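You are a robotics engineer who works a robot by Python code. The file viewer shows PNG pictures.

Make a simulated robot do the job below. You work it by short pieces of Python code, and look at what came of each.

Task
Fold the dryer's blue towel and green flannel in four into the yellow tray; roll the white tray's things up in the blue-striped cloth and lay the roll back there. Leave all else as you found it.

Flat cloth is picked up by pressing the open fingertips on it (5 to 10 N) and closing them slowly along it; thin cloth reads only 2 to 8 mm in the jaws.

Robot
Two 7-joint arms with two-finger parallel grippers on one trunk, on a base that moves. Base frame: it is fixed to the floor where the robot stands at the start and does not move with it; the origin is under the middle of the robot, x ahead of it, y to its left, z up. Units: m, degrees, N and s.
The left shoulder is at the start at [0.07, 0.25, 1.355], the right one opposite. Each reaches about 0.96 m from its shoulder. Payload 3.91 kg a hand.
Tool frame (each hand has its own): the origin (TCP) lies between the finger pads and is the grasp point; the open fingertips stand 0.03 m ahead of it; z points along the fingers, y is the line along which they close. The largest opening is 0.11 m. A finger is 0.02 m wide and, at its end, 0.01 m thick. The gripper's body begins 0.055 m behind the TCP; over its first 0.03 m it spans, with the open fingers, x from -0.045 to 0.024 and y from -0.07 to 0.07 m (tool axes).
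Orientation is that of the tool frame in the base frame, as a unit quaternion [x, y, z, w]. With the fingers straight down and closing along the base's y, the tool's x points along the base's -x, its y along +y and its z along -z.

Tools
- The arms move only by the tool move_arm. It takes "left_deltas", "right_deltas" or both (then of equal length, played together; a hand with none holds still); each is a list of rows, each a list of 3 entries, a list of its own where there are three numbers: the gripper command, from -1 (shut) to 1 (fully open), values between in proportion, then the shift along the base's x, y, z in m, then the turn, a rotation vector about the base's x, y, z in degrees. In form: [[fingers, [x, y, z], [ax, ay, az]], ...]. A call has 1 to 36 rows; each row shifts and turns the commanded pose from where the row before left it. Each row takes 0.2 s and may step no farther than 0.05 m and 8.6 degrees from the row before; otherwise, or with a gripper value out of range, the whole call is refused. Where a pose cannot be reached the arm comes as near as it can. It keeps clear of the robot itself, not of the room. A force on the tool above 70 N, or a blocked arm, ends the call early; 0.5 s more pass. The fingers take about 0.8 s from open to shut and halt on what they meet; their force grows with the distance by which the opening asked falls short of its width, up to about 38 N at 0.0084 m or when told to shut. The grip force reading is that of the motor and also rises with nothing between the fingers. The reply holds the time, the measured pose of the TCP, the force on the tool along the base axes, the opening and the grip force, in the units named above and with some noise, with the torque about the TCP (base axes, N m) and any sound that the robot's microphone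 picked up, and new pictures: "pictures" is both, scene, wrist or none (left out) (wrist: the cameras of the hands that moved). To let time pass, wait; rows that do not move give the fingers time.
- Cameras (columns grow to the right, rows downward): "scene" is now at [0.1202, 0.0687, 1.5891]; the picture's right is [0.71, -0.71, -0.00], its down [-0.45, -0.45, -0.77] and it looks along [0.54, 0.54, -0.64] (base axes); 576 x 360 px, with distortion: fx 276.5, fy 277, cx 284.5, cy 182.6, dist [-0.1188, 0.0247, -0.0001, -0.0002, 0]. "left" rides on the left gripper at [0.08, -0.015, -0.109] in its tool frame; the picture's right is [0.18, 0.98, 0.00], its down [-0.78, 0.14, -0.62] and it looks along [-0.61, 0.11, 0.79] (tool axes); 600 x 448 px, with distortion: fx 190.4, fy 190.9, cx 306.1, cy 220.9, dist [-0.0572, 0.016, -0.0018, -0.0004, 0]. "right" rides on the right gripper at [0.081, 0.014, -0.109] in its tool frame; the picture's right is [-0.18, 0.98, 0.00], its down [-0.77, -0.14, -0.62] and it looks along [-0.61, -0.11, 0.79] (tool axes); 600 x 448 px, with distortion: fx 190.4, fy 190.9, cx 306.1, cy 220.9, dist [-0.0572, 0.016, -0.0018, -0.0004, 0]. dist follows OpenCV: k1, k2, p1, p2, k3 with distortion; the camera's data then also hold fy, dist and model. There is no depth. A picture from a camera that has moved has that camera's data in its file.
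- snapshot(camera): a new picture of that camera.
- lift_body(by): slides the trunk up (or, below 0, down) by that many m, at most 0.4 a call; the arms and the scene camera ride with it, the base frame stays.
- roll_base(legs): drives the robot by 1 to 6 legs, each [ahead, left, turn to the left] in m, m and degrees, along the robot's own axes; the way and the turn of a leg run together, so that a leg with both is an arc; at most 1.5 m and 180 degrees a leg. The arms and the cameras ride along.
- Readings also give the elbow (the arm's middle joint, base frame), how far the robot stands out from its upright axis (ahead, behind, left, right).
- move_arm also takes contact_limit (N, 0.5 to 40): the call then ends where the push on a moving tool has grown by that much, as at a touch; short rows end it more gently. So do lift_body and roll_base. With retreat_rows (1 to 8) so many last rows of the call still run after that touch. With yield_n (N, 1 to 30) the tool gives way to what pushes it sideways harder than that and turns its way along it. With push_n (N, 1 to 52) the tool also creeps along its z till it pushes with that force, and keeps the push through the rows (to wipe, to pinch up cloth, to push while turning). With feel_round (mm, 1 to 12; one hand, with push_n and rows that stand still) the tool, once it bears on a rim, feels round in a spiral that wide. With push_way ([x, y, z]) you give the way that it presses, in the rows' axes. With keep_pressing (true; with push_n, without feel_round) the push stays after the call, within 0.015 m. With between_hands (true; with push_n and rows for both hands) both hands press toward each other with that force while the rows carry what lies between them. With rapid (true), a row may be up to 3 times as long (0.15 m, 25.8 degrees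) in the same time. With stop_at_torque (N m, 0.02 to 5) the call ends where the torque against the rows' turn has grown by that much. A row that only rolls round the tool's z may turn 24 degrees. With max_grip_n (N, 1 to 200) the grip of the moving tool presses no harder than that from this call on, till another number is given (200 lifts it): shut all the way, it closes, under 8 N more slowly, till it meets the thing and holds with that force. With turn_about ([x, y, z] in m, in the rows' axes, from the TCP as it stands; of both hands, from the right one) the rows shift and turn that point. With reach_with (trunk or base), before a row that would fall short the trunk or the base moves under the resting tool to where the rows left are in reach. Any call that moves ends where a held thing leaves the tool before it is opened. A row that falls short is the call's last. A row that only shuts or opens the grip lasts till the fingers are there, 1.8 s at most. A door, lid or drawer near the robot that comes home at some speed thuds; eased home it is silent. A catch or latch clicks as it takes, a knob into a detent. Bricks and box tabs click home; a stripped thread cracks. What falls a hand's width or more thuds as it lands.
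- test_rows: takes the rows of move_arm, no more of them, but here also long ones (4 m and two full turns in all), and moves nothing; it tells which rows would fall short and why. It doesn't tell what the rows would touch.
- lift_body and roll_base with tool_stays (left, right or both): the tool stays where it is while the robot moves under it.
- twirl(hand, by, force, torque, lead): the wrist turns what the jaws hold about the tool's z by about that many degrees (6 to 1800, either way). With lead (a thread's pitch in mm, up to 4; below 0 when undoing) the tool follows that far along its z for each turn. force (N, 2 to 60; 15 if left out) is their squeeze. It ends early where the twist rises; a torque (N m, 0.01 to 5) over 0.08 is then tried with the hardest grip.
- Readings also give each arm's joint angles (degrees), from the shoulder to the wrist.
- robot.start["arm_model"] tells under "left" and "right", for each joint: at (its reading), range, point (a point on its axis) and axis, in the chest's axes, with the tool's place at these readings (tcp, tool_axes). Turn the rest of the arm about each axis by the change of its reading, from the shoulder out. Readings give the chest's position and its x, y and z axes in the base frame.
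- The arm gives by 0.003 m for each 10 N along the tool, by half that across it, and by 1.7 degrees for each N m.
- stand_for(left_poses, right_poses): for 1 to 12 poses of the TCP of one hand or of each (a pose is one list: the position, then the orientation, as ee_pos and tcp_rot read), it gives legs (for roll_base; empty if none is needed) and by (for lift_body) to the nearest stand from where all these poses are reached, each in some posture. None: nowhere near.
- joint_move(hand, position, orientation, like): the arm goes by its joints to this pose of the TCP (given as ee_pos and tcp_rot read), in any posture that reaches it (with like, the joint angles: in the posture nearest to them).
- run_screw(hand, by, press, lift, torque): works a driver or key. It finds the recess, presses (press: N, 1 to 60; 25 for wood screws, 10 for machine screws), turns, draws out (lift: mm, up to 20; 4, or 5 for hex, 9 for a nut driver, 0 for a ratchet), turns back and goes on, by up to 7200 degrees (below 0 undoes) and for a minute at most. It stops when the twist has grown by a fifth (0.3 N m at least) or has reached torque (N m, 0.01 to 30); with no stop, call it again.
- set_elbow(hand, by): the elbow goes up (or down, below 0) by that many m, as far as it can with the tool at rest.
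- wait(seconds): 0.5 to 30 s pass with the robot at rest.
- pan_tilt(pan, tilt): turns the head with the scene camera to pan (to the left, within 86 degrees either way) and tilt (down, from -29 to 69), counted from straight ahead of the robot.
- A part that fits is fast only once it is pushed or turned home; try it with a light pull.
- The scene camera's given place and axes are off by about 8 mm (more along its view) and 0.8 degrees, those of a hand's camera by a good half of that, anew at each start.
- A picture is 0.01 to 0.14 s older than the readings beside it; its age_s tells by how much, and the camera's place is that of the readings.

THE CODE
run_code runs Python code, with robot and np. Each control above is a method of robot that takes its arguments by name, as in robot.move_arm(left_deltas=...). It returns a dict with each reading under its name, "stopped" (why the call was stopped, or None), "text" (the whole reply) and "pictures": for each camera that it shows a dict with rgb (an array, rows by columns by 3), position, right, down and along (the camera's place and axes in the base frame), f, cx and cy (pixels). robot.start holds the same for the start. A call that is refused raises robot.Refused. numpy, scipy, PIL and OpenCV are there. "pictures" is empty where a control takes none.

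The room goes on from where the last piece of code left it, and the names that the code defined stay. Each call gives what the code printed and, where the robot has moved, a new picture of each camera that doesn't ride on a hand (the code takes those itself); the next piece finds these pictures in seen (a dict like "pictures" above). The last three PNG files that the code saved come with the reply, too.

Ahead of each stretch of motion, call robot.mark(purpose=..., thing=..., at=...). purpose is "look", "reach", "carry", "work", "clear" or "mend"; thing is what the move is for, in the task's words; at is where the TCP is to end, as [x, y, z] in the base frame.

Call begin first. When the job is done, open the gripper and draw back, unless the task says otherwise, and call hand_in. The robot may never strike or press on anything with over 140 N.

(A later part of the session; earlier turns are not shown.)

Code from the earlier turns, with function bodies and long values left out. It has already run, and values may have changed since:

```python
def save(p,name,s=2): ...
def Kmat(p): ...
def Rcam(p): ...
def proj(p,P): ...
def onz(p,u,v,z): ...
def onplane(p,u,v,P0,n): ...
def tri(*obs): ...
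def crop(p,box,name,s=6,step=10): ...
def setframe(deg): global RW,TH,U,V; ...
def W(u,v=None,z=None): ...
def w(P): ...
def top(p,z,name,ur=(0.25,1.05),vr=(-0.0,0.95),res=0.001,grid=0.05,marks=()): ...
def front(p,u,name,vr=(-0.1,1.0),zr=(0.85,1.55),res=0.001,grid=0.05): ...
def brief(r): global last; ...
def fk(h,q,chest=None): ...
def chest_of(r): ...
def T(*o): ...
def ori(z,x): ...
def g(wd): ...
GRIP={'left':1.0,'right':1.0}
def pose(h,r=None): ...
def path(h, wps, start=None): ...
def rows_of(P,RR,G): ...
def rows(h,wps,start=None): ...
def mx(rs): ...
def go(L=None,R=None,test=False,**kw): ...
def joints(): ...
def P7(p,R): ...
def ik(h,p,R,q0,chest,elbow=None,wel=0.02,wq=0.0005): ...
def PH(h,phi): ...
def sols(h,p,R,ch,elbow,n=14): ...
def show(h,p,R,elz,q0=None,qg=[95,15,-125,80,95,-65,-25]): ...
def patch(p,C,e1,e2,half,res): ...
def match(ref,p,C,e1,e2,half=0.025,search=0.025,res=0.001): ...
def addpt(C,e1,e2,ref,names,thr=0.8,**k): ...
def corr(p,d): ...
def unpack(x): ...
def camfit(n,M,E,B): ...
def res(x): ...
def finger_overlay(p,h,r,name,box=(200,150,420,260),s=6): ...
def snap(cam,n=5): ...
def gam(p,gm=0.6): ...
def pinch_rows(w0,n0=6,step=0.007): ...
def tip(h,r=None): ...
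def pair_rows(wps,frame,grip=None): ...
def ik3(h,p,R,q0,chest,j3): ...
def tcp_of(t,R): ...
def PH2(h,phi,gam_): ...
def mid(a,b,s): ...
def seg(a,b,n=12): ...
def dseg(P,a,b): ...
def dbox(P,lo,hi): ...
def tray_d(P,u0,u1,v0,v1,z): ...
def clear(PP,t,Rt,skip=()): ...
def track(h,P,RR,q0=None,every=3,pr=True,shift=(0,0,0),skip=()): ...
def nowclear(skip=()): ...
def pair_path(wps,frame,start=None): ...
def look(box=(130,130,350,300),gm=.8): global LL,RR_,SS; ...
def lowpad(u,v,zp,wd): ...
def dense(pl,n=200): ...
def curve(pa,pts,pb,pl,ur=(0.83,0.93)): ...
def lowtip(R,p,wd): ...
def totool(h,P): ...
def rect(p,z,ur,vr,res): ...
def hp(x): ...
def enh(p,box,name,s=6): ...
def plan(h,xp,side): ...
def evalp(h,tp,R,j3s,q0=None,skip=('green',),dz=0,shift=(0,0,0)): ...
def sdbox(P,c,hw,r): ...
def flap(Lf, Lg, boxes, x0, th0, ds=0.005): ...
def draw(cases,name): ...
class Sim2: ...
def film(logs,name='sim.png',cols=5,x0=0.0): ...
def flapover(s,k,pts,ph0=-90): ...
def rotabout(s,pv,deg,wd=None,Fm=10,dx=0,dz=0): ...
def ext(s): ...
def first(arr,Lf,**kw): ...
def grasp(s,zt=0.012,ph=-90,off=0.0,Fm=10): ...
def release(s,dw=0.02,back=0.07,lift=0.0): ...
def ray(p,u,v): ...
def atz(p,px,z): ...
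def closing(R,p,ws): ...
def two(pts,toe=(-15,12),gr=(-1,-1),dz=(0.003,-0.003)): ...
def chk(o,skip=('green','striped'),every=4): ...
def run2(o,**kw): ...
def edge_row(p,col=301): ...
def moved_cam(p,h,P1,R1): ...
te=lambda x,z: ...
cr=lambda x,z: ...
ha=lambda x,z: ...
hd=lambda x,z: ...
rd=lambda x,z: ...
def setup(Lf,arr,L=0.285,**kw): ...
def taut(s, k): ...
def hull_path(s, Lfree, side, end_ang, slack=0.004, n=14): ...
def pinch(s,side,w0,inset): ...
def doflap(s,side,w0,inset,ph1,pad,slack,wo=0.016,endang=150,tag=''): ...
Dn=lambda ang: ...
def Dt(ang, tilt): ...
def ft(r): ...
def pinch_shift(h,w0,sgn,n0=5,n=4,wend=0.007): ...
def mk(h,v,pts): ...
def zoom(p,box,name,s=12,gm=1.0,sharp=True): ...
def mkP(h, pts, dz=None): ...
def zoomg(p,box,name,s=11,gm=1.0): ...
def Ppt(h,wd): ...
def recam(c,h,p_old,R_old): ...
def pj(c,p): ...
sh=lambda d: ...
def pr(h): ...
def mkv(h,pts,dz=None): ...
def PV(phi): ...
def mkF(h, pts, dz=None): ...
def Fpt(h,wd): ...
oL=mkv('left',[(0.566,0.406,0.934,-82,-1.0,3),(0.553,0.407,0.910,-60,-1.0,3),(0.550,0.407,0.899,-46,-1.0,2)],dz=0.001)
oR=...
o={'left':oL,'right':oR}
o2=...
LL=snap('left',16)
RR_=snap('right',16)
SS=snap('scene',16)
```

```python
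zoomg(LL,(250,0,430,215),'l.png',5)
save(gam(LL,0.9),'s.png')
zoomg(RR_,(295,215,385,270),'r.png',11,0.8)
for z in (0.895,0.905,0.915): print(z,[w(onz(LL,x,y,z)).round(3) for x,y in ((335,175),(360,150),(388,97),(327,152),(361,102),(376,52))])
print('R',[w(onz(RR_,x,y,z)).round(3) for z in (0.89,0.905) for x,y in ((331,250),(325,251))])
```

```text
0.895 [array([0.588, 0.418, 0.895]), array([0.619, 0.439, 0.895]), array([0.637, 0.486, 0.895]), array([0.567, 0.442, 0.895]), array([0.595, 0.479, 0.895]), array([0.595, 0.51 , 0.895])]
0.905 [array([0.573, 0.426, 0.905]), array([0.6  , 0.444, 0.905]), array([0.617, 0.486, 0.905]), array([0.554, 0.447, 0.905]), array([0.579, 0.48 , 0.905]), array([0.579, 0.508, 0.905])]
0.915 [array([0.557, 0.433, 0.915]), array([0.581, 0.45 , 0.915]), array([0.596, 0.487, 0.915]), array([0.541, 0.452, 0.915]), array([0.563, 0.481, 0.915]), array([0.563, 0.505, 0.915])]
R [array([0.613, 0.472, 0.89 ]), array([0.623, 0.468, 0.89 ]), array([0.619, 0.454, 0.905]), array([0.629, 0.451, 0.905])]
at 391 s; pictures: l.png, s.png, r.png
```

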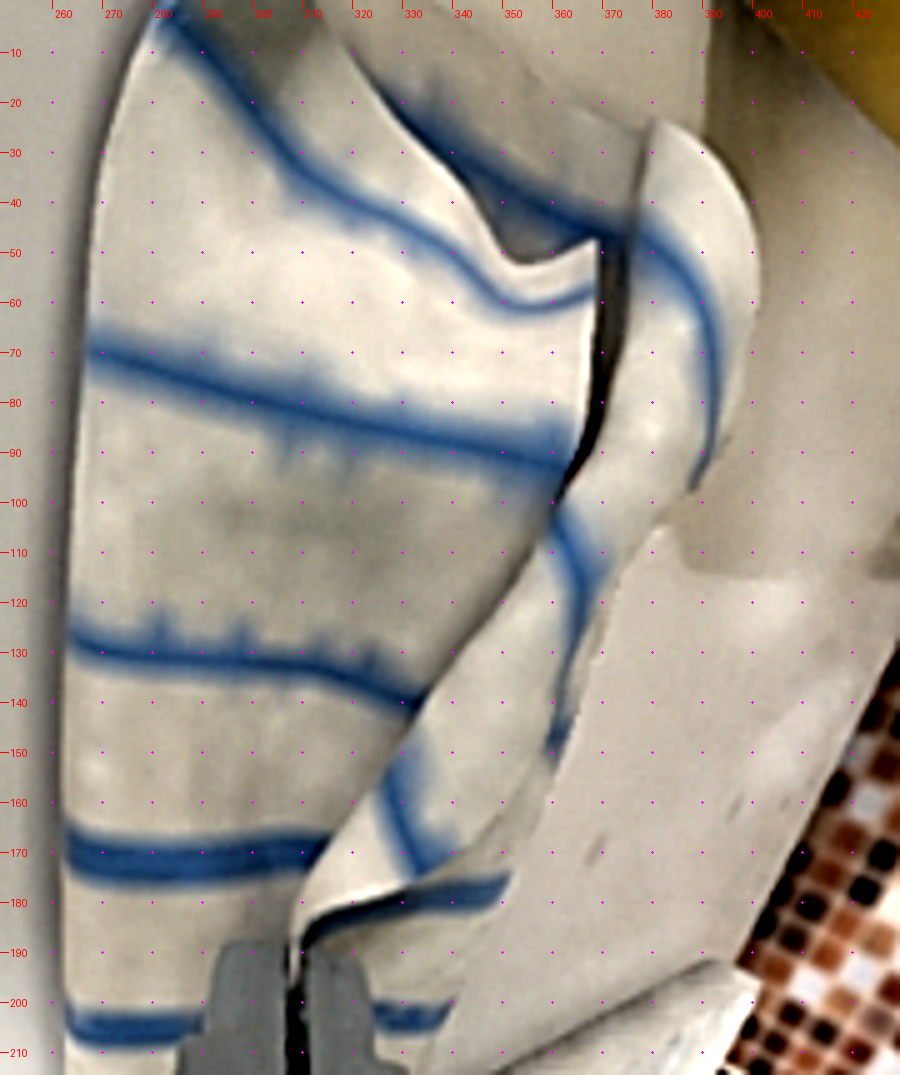

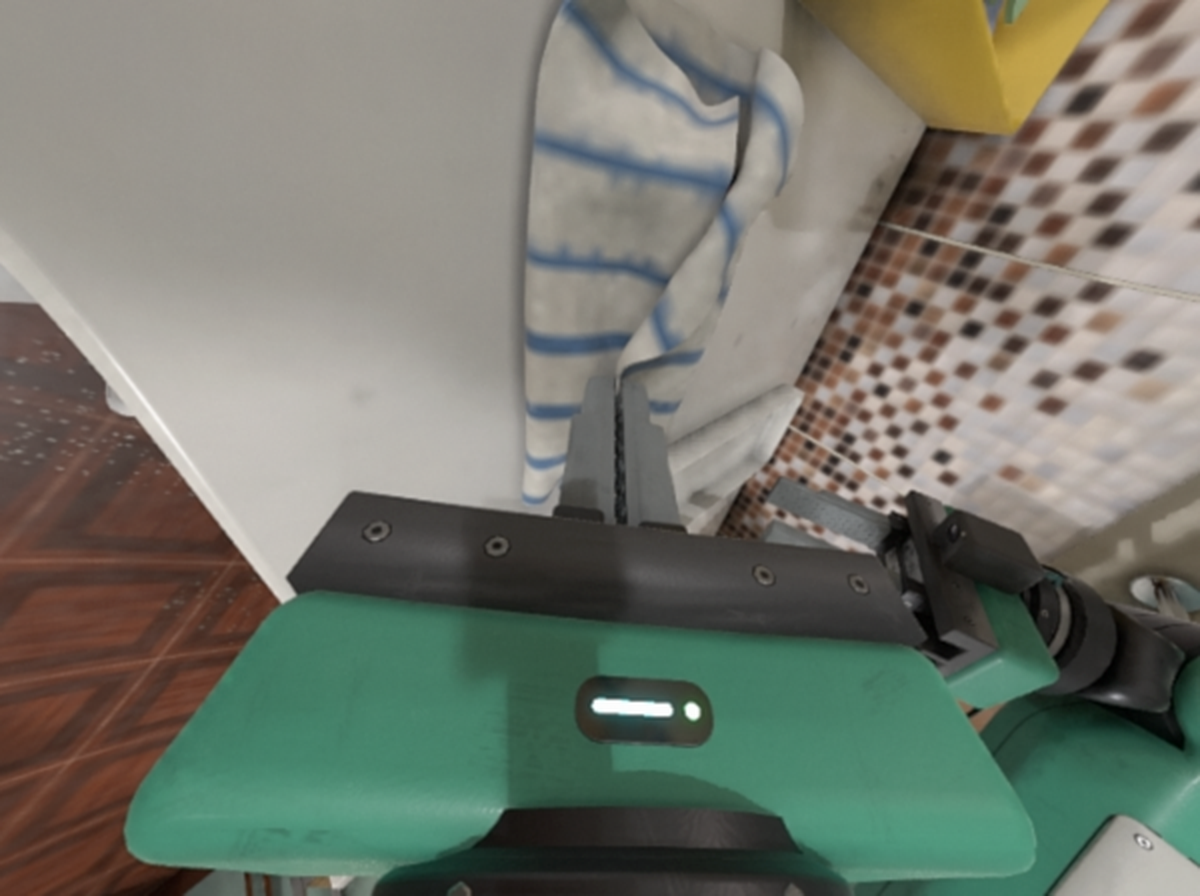

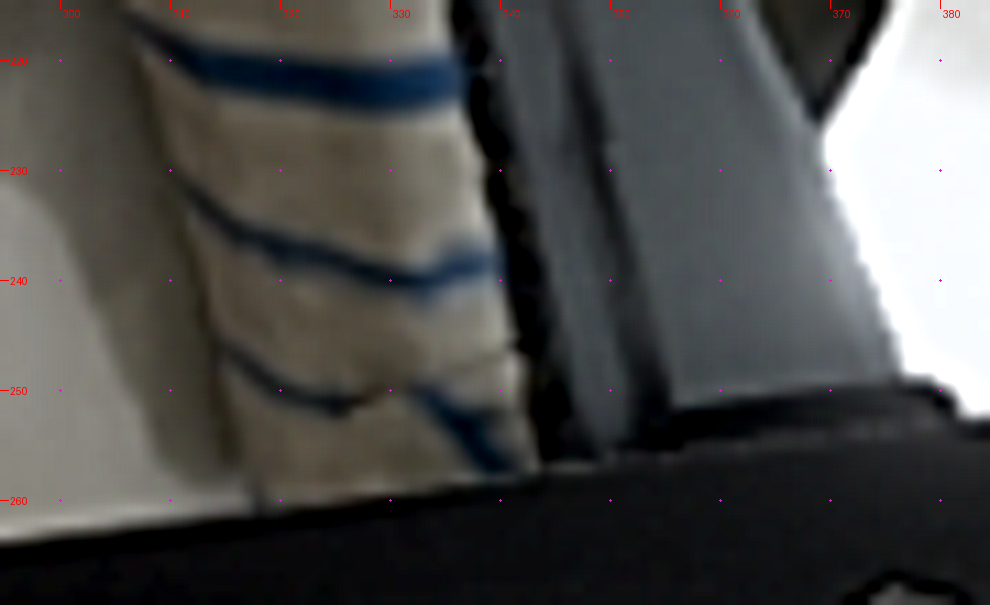

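```python
oR=mkF('right',[(0.672,0.40,0.94,-116,0.04,3),(0.668,0.485,0.905,-120,0.04,4)],dz=0)
chk({'right':oR},every=4); go(None,rows('right',oR),test=True)
robot.mark(purpose='mend',thing='blue-striped cloth: the turned-back left corner',at=list(W(*oR[-1][0])))
r=go(None,rows('right',oR))
LL=snap('left',16); RR_=snap('right',16)
zoomg(LL,(300,0,460,180),'l.png',5)
zoomg(RR_,(270,110,400,270),'r.png',6,0.8)
save(gam(RR_,0.8),'s.png'); joints(); nowclear(('green','striped'))
```

```text
right 4 [  72    2  -76   47   87 -106  -44] 0.000 el [0.47 0.18 1.17] [(0.111, 'fore', 'rail'), (0.114, 'body', 'yellow')]
right 7 [  72  -12  -78   26   86 -105  -52] 0.000 el [0.46 0.28 1.17] [(0.044, 'body', 'yellow'), (0.1, 'neck', 'yellow')]
  worst (0.044, 'body', 'yellow')
[(np.float64(0.0277), np.float64(1.25), 7)]
every row is in reach
t=393.6 stopped=None
 left room [0.5285 0.4084 0.9218] F [ 0.7  0.1 -0.1] w=0.0016 g=38.0
 right room [0.6665 0.4864 0.9408] F [ 0.   0.4 -0.1] w=0.0408 g=0.1
left [92.2, 2.4, -130.3, 111.9, 34.6, -77.6, 42.5] elbow [0.494  0.6789 1.2919]
right [71.1, -10.8, -75.6, 29.2, 84.2, -105.3, -50.0] elbow [0.4594 0.2711 1.1681]
chest [0.0272 0.4327 1.2891]
left [(0.064, 'body', 'dryer'), (0.115, 'neck', 'dryer'), (0.121, 'cam', 'dryer')]
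right [(0.047, 'body', 'yellow'), (0.102, 'neck', 'yellow'), (0.107, 'body', 'dryer')]
at 394 s; pictures: scene, l.png, r.png, s.png
```

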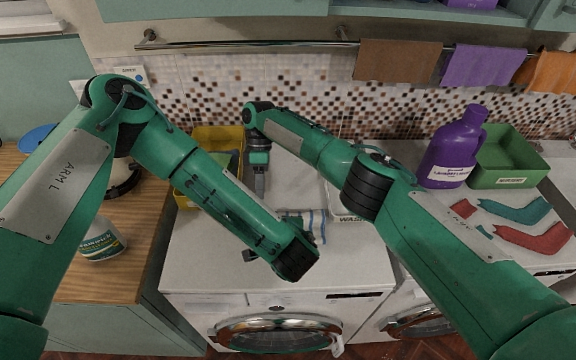

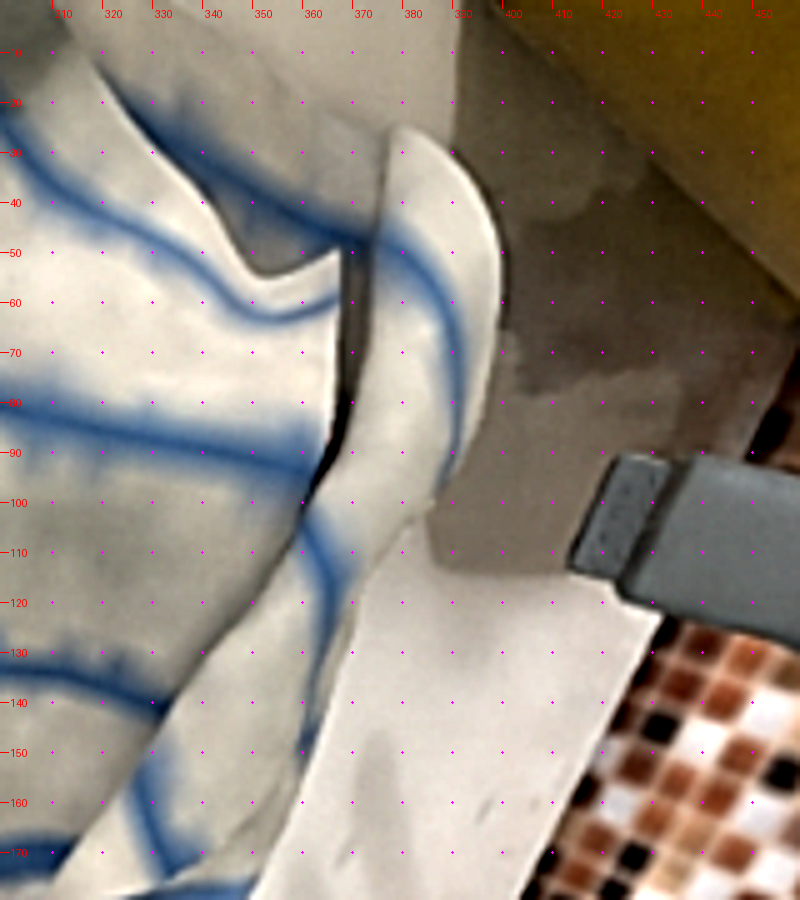

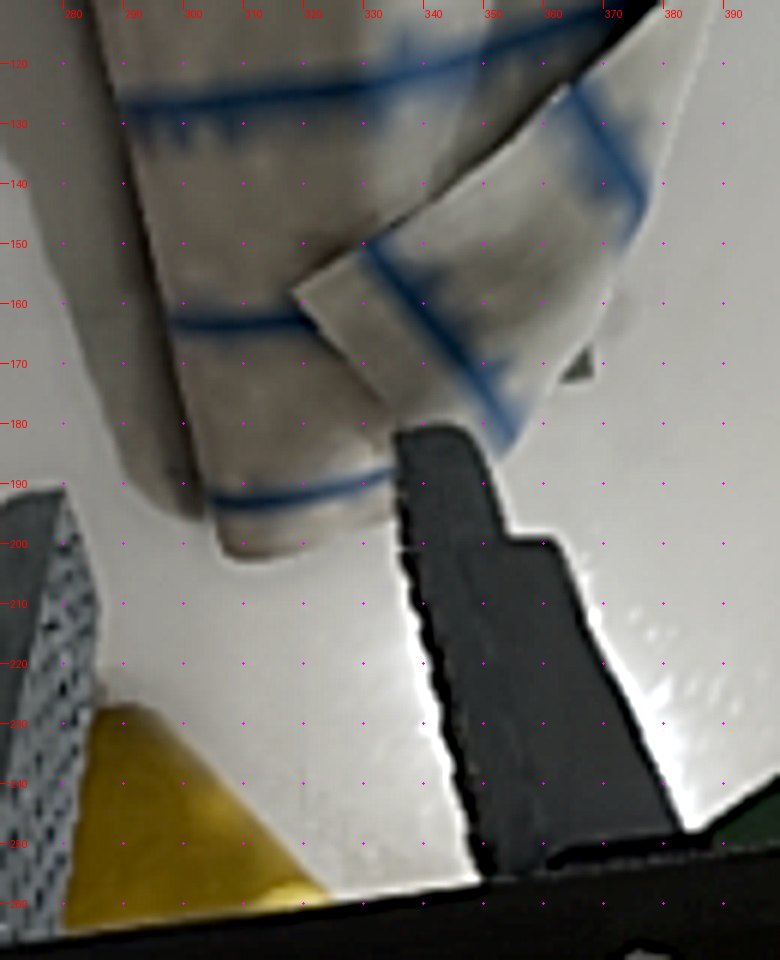

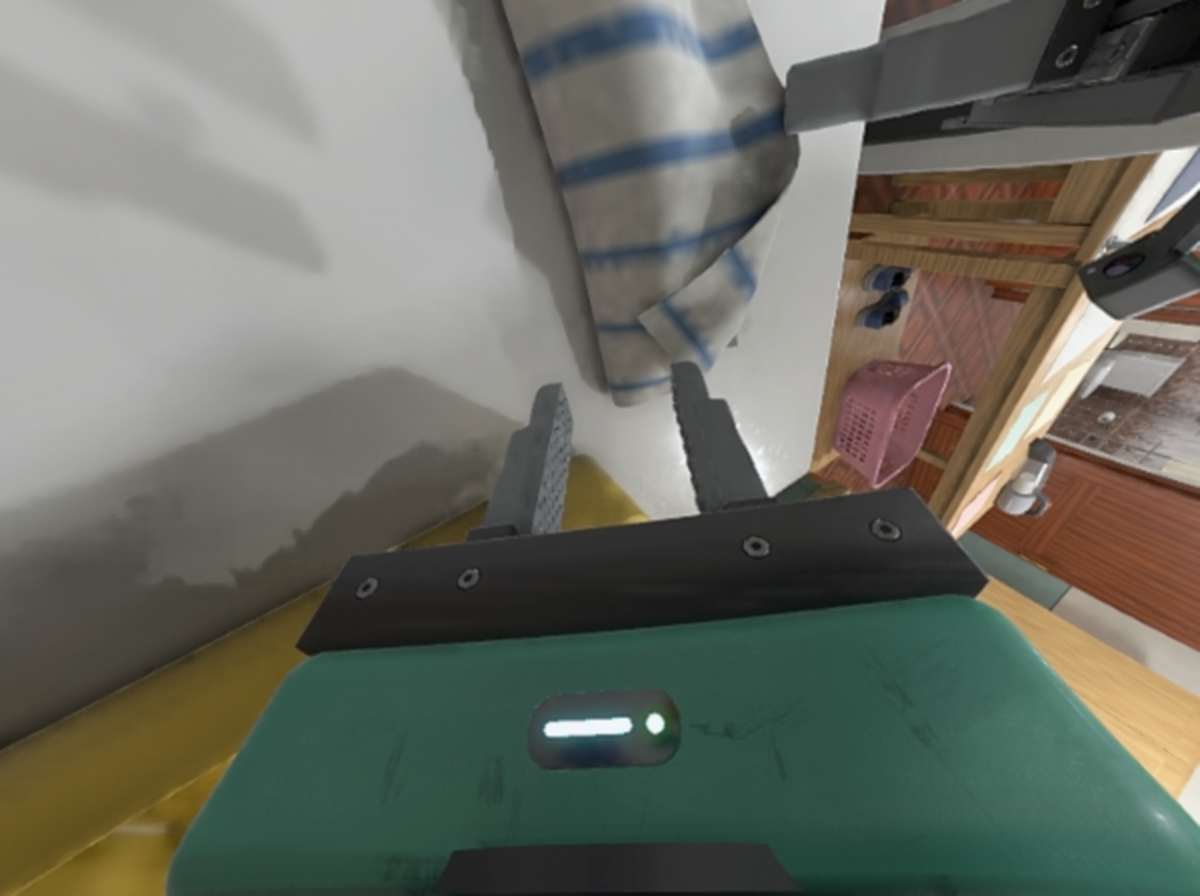

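```python
RRp=recam(RR_,'right',(0.6614,0.3218,0.9809),PH('right',-112))
for k,v in {'s1 end':[(RR_,330.5,150.5),(RRp,332.5,250)],'s1 end L':[(RR_,330.5,150.5),(LL,387.5,98)],'s2 end L':[(RR_,364,124),(LL,359.5,150)],'corner':[(RR_,318,158),(RRp,326,252)],'s2 under':[(RR_,322,162.5),(RRp,326,251.5)],
  's2 root':[(RR_,298.5,163),(RRp,315,246.5)],'s3 root':[(RR_,289.5,127),(RRp,311,231)],'s1 fold':[(RR_,354.5,182),(LL,390,66)],'s2 fold':[(RR_,376,145),(LL,365,117)]}.items(): print(k,T(*v))
for z in (0.885,0.895,0.905): print(z,[w(onz(RR_,x,y,z)).round(3) for x,y in ((318,158),(330.5,150.5),(335,180),(347,137),(364,124))])
print(Fpt('right',0.0408))
zoomg(RR_,(305,115,385,200),'r.png',11,0.8)
```

```text
s1 end (array([0.6131, 0.4658, 0.8954]), [0.0004, 0.0004])
s1 end L (array([0.6166, 0.4757, 0.9006]), [0.0115, 0.0115])
s2 end L (array([0.5879, 0.4483, 0.9111]), [0.0002, 0.0002])
corner (array([0.6226, 0.4712, 0.8887]), [0.001, 0.001])
s2 under (array([0.6184, 0.4781, 0.8835]), [0.0012, 0.0012])
s2 root (array([0.6303, 0.4807, 0.8592]), [0.0009, 0.0009])
s3 root (array([0.6313, 0.4442, 0.8587]), [0.001, 0.001])
s1 fold (array([0.5963, 0.5029, 0.907 ]), [0.0021, 0.0021])
s2 fold (array([0.5751, 0.4714, 0.913 ]), [0.0021, 0.0021])
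0.885 [array([0.622, 0.472, 0.885]), array([0.607, 0.47 , 0.885]), array([0.605, 0.502, 0.885]), array([0.586, 0.463, 0.885]), array([0.563, 0.457, 0.885])]
0.895 [array([0.627, 0.468, 0.895]), array([0.613, 0.466, 0.895]), array([0.612, 0.496, 0.895]), array([0.594, 0.459, 0.895]), array([0.573, 0.453, 0.895])]
0.905 [array([0.633, 0.464, 0.905]), array([0.62 , 0.462, 0.905]), array([0.618, 0.49 , 0.905]), array([0.602, 0.456, 0.905]), array([0.582, 0.45 , 0.905])]
[0.6693 0.4864 0.9046]
at 394 s; pictures: r.png
```

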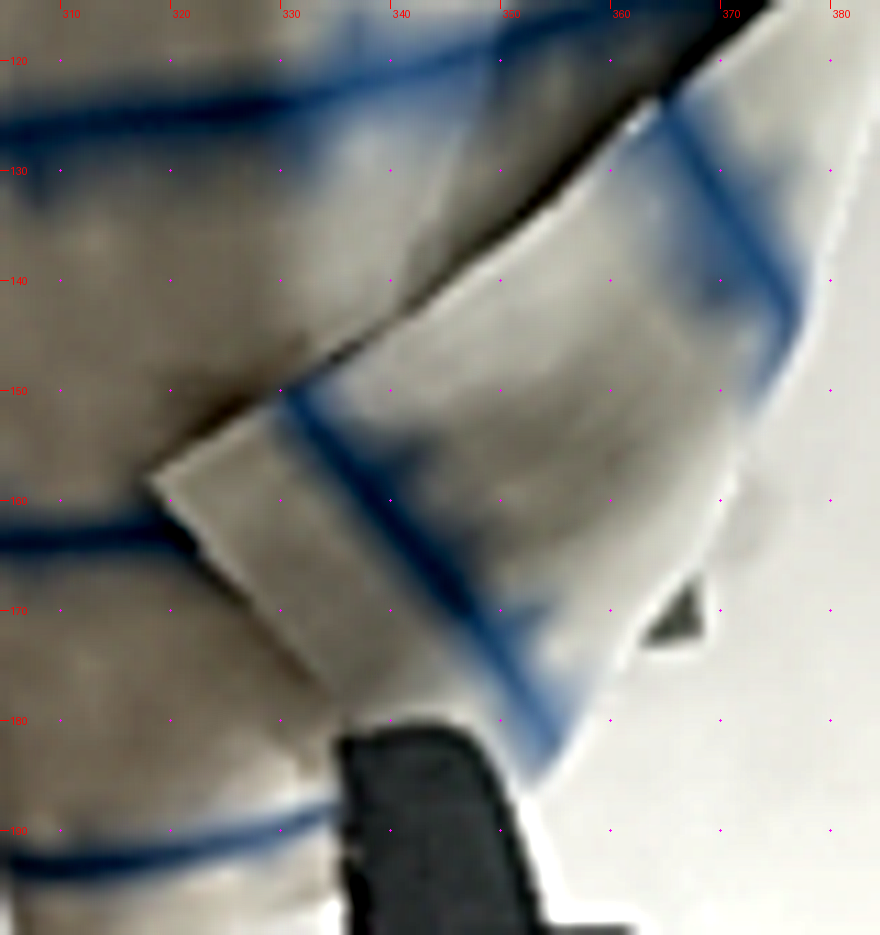

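```python
oR=mkF('right',[(0.640,0.486,0.889,-127,0.06,3),(0.625,0.486,0.880,-130,0.06,2),(0.616,0.484,0.8815,-130,0.06,2),(0.6125,0.481,0.892,-130,0.06,2),(0.609,0.479,0.905,-130,0.06,2)],dz=0)
chk({'right':oR},every=3); go(None,rows('right',oR),test=True)
```

```text
right 3 [  68  -11  -75   30   87 -109  -48] 0.000 el [0.46 0.27 1.15] [(0.032, 'body', 'yellow'), (0.083, 'body', 'dryer')]
right 6 [  66   -9  -74   33   88 -111  -46] 0.000 el [0.45 0.26 1.14] [(0.031, 'body', 'yellow'), (0.07, 'body', 'dryer')]
right 9 [  66   -6  -73   40   89 -112  -42] 0.000 el [0.45 0.24 1.13] [(0.036, 'body', 'yellow'), (0.081, 'body', 'dryer')]
right 11 [  66   -5  -73   43   90 -113  -40] 0.000 el [0.46 0.23 1.13] [(0.043, 'body', 'yellow'), (0.094, 'body', 'dryer')]
  worst (0.03, 'body', 'yellow')
[(np.float64(0.013), np.float64(2.38), 11)]
every row is in reach
at 394 s; pictures: scene
```

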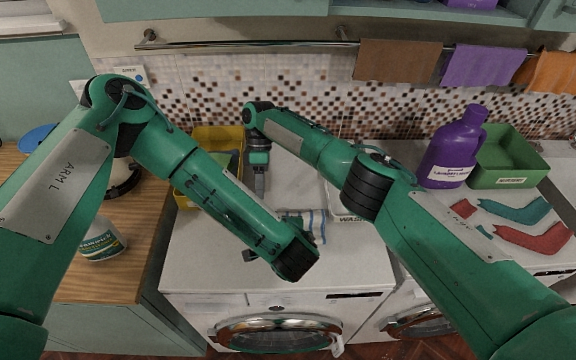

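```python
oR=mkF('right',[(0.640,0.486,0.889,-127,0.06,3),(0.626,0.486,0.880,-130,0.06,2),(0.617,0.484,0.8815,-130,0.06,2)],dz=0)
robot.mark(purpose='mend',thing='blue-striped cloth: finger under the turned-back corner',at=list(W(*oR[-1][0])))
r=go(None,rows('right',oR))
LL=snap('left',16); RR_=snap('right',16)
zoomg(LL,(300,0,460,180),'l.png',5)
zoomg(RR_,(245,130,365,260),'r.png',8,0.8); print(Fpt('right',0.06))
```

```text
t=396.0 stopped=None
 left room [0.5286 0.4081 0.9218] F [0.7 0.1 0. ] w=0.0016 g=38.2
 right room [0.6119 0.482  0.9236] F [-0.3  0.5 -0.2] w=0.0602 g=0.1
[0.6158 0.4819 0.8814]
at 396 s; pictures: scene, l.png, r.png
```

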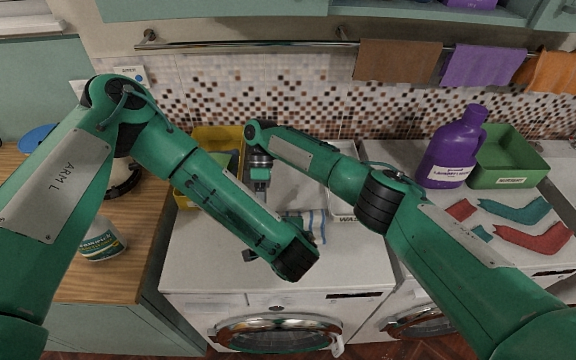

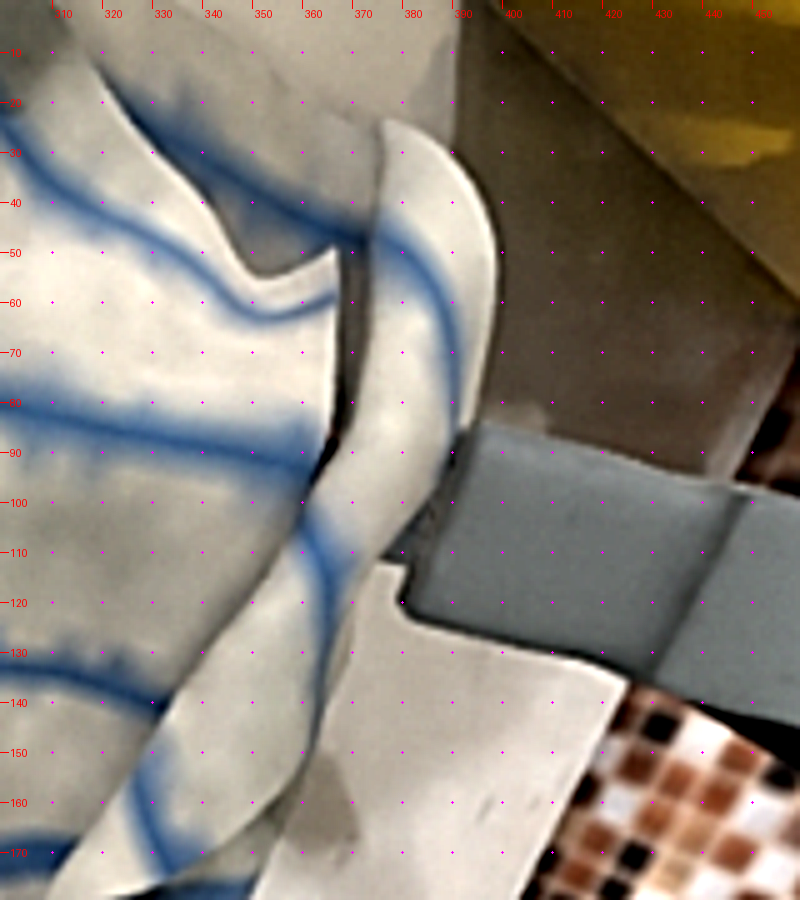

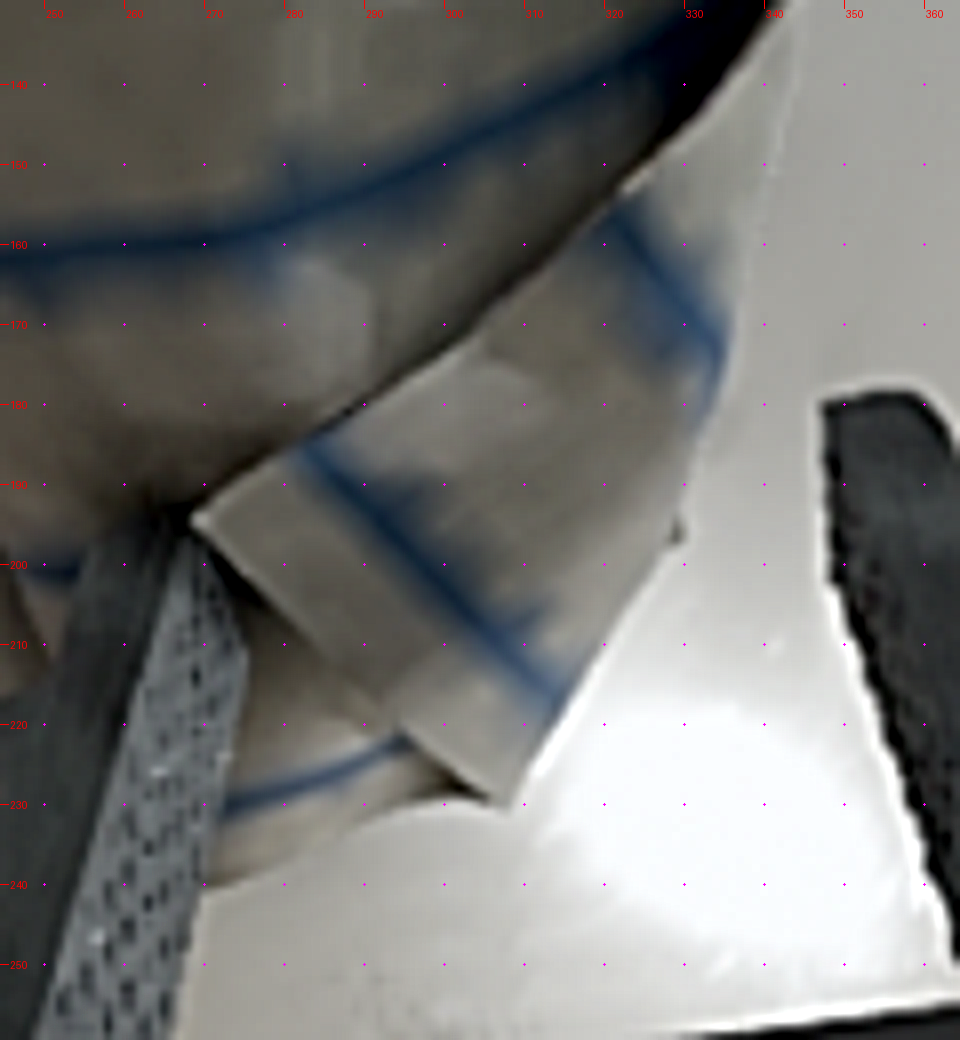

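```python
oR=mkF('right',[(0.617,0.475,0.881,-130,0.06,2,GRIP['right']),(0.613,0.474,0.892,-130,0.06,2,GRIP['right']),(0.609,0.474,0.906,-130,0.06,2,GRIP['right'])],dz=0)
r=go(None,rows('right',oR))
LL=snap('left',16); RR_=snap('right',16)
zoomg(LL,(300,0,460,180),'l.png',5)
zoomg(RR_,(245,130,365,260),'r.png',8,0.8); print(Fpt('right',0.06))
```

```text
t=397.6 stopped=None
 left room [0.5285 0.4079 0.9218] F [0.7 0.2 0.2] w=0.0016 g=38.2
 right room [0.6051 0.4738 0.949 ] F [-0.2  0.4 -0.3] w=0.0602 g=0.1
[0.6087 0.4738 0.9067]
at 398 s; pictures: scene, l.png, r.png
```

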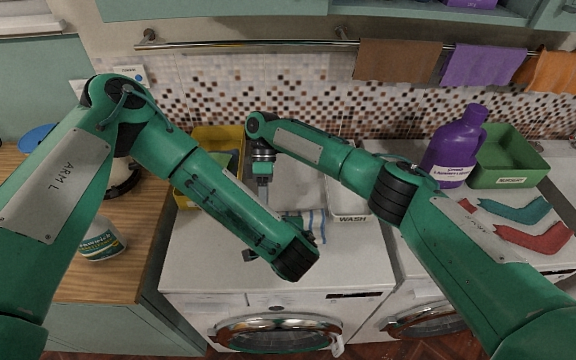

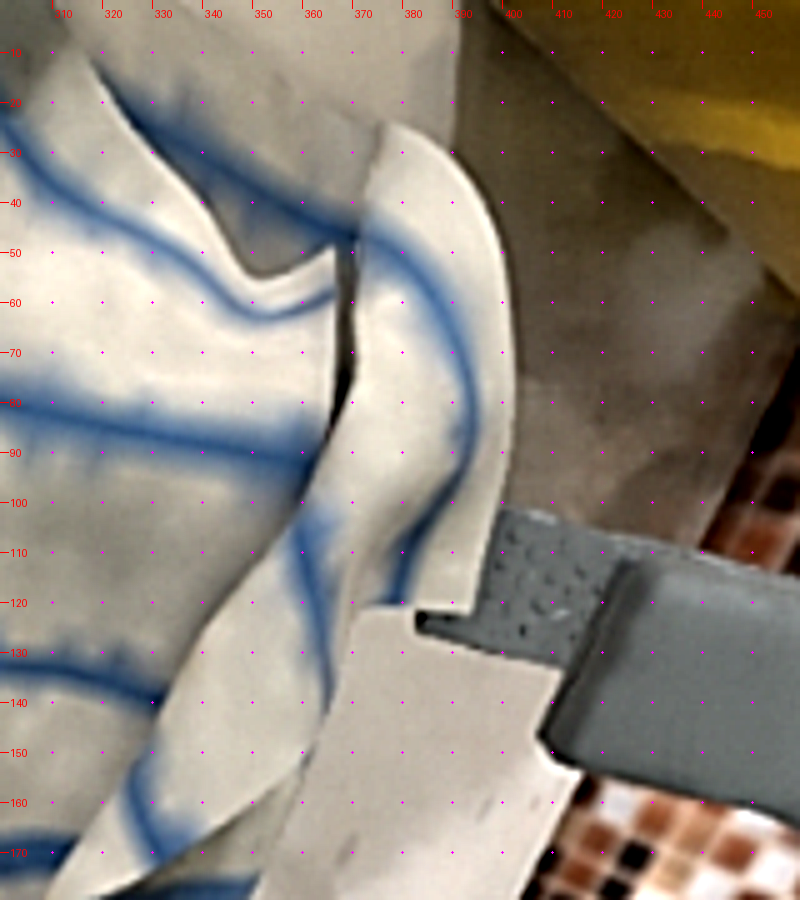

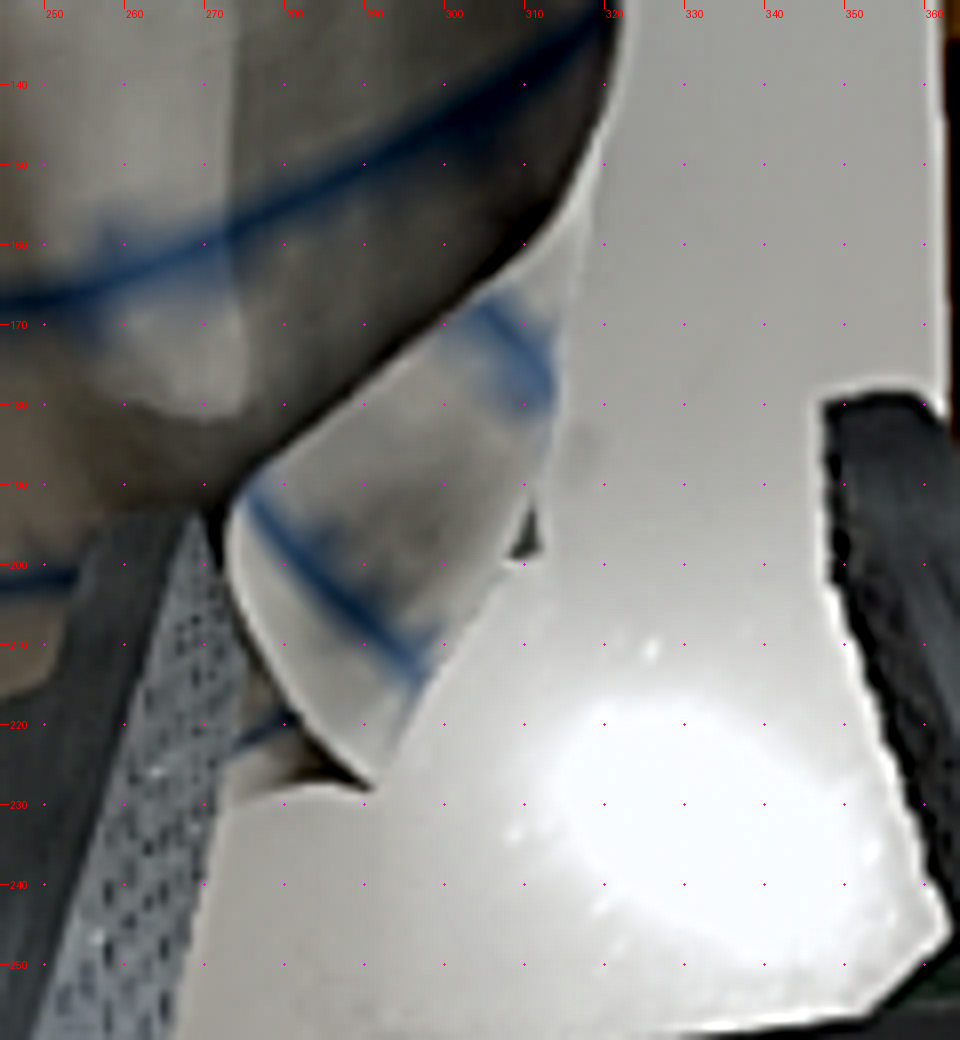

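```python
oR=mkF('right',[(0.6075,0.473,0.912,-129,0.035,2),(0.606,0.473,0.914,-128,0.007,3),(0.606,0.473,0.914,-128,0.002,1,-1.0),(0.606,0.473,0.914,-128,0.002,1,-1.0)],dz=0)
r=go(None,rows('right',oR))
LL=snap('left',16); RR_=snap('right',16)
zoomg(LL,(300,0,460,180),'l.png',5)
zoomg(RR_,(255,130,375,260),'r.png',8,0.8); print(tip('right'))
```

```text
t=399.0 stopped=None
 left room [0.5286 0.4081 0.9218] F [0.6 0.2 0.2] w=0.0016 g=38.0
 right room [0.6248 0.4731 0.938 ] F [-0.2  0.3  0.1] w=0.0016 g=38.6
[0.6062 0.4733 0.9144]
at 399 s; pictures: scene, l.png, r.png
```

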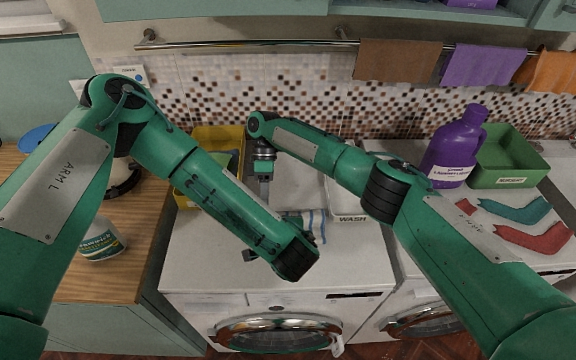

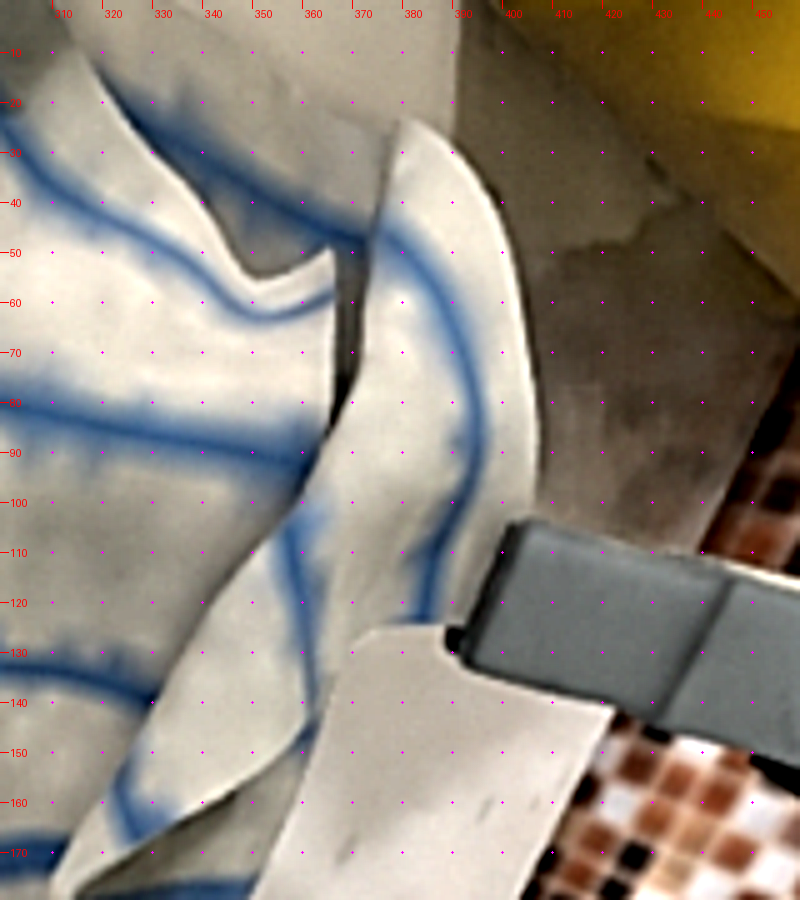

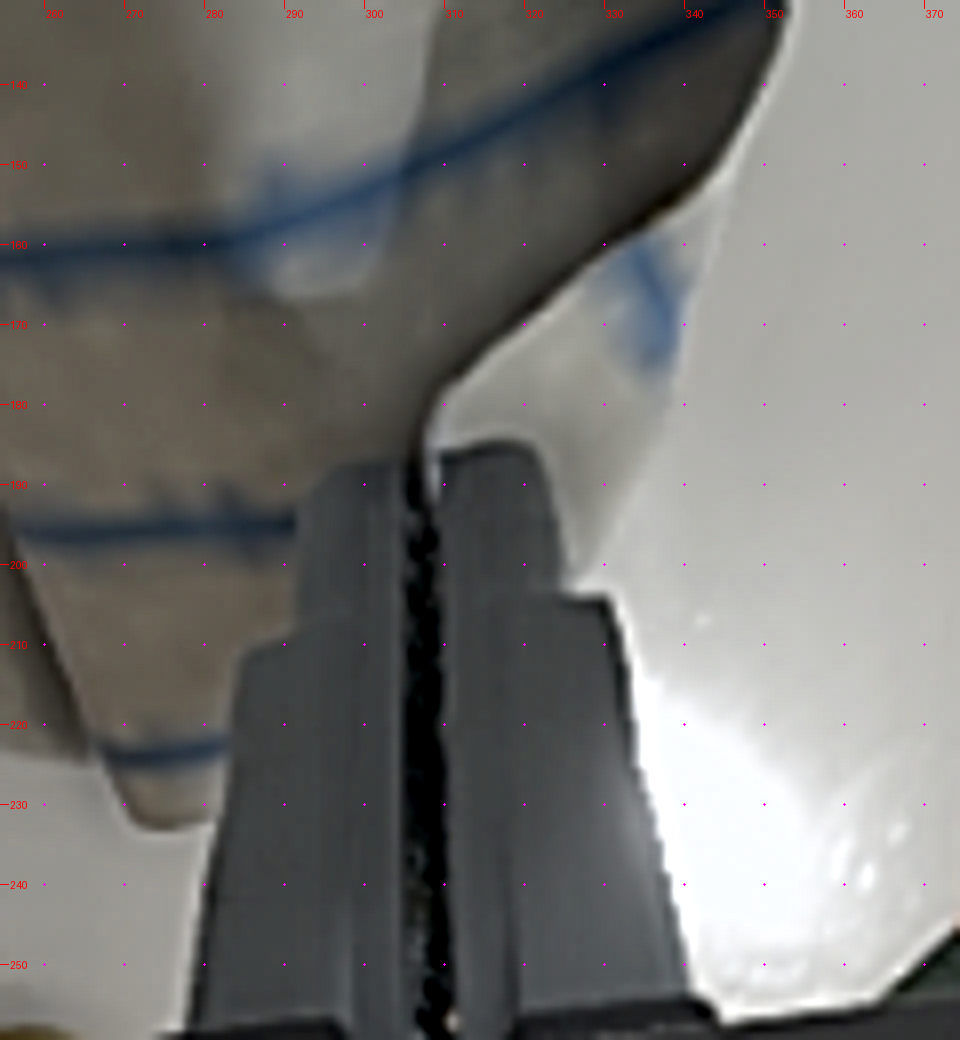

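```python
oR=mkv('right',[(0.604,0.490,0.936,-124,-1.0,2),(0.586,0.508,0.946,-120,-1.0,2),(0.562,0.517,0.928,-117,-1.0,2),(0.551,0.520,0.898,-115,-1.0,3)],dz=-0.002)
chk({'right':oR},every=3); go(None,rows('right',oR),test=True)
robot.mark(purpose='work',thing='blue-striped cloth: lay the left corner over the roll',at=list(W(*oR[-1][0])))
r=go(None,rows('right',oR))
LL=snap('left',16); RR_=snap('right',16)
save(gam(LL,0.9),'l.png'); save(gam(RR_,0.8),'r.png'); print(tip('right'))
```

```text
right 3 [  71   -4  -79   49   93 -106  -36] 0.000 el [0.47 0.22 1.16] [(0.056, 'body', 'yellow'), (0.113, 'neck', 'yellow')]
right 6 [  68   -1  -80   61   90 -101  -28] 0.000 el [0.46 0.21 1.14] [(0.048, 'body', 'yellow'), (0.102, 'neck', 'yellow')]
right 9 [ 66  -1 -82  63  87 -98 -27] 0.000 el [0.46 0.2  1.13] [(0.022, 'body', 'yellow'), (0.079, 'neck', 'yellow')]
  worst (0.022, 'body', 'yellow')
[(np.float64(0.0163), np.float64(2.13), 9)]
every row is in reach
t=401.2 stopped=None
 left room [0.5288 0.4088 0.9218] F [ 0.9  2.9 -0.1] w=0.0016 g=38.1
 right room [0.5626 0.5188 0.9239] F [-0.  -2.7  0. ] w=0.0016 g=38.0
[0.55   0.5185 0.8966]
at 401 s; pictures: scene, l.png, r.png
```

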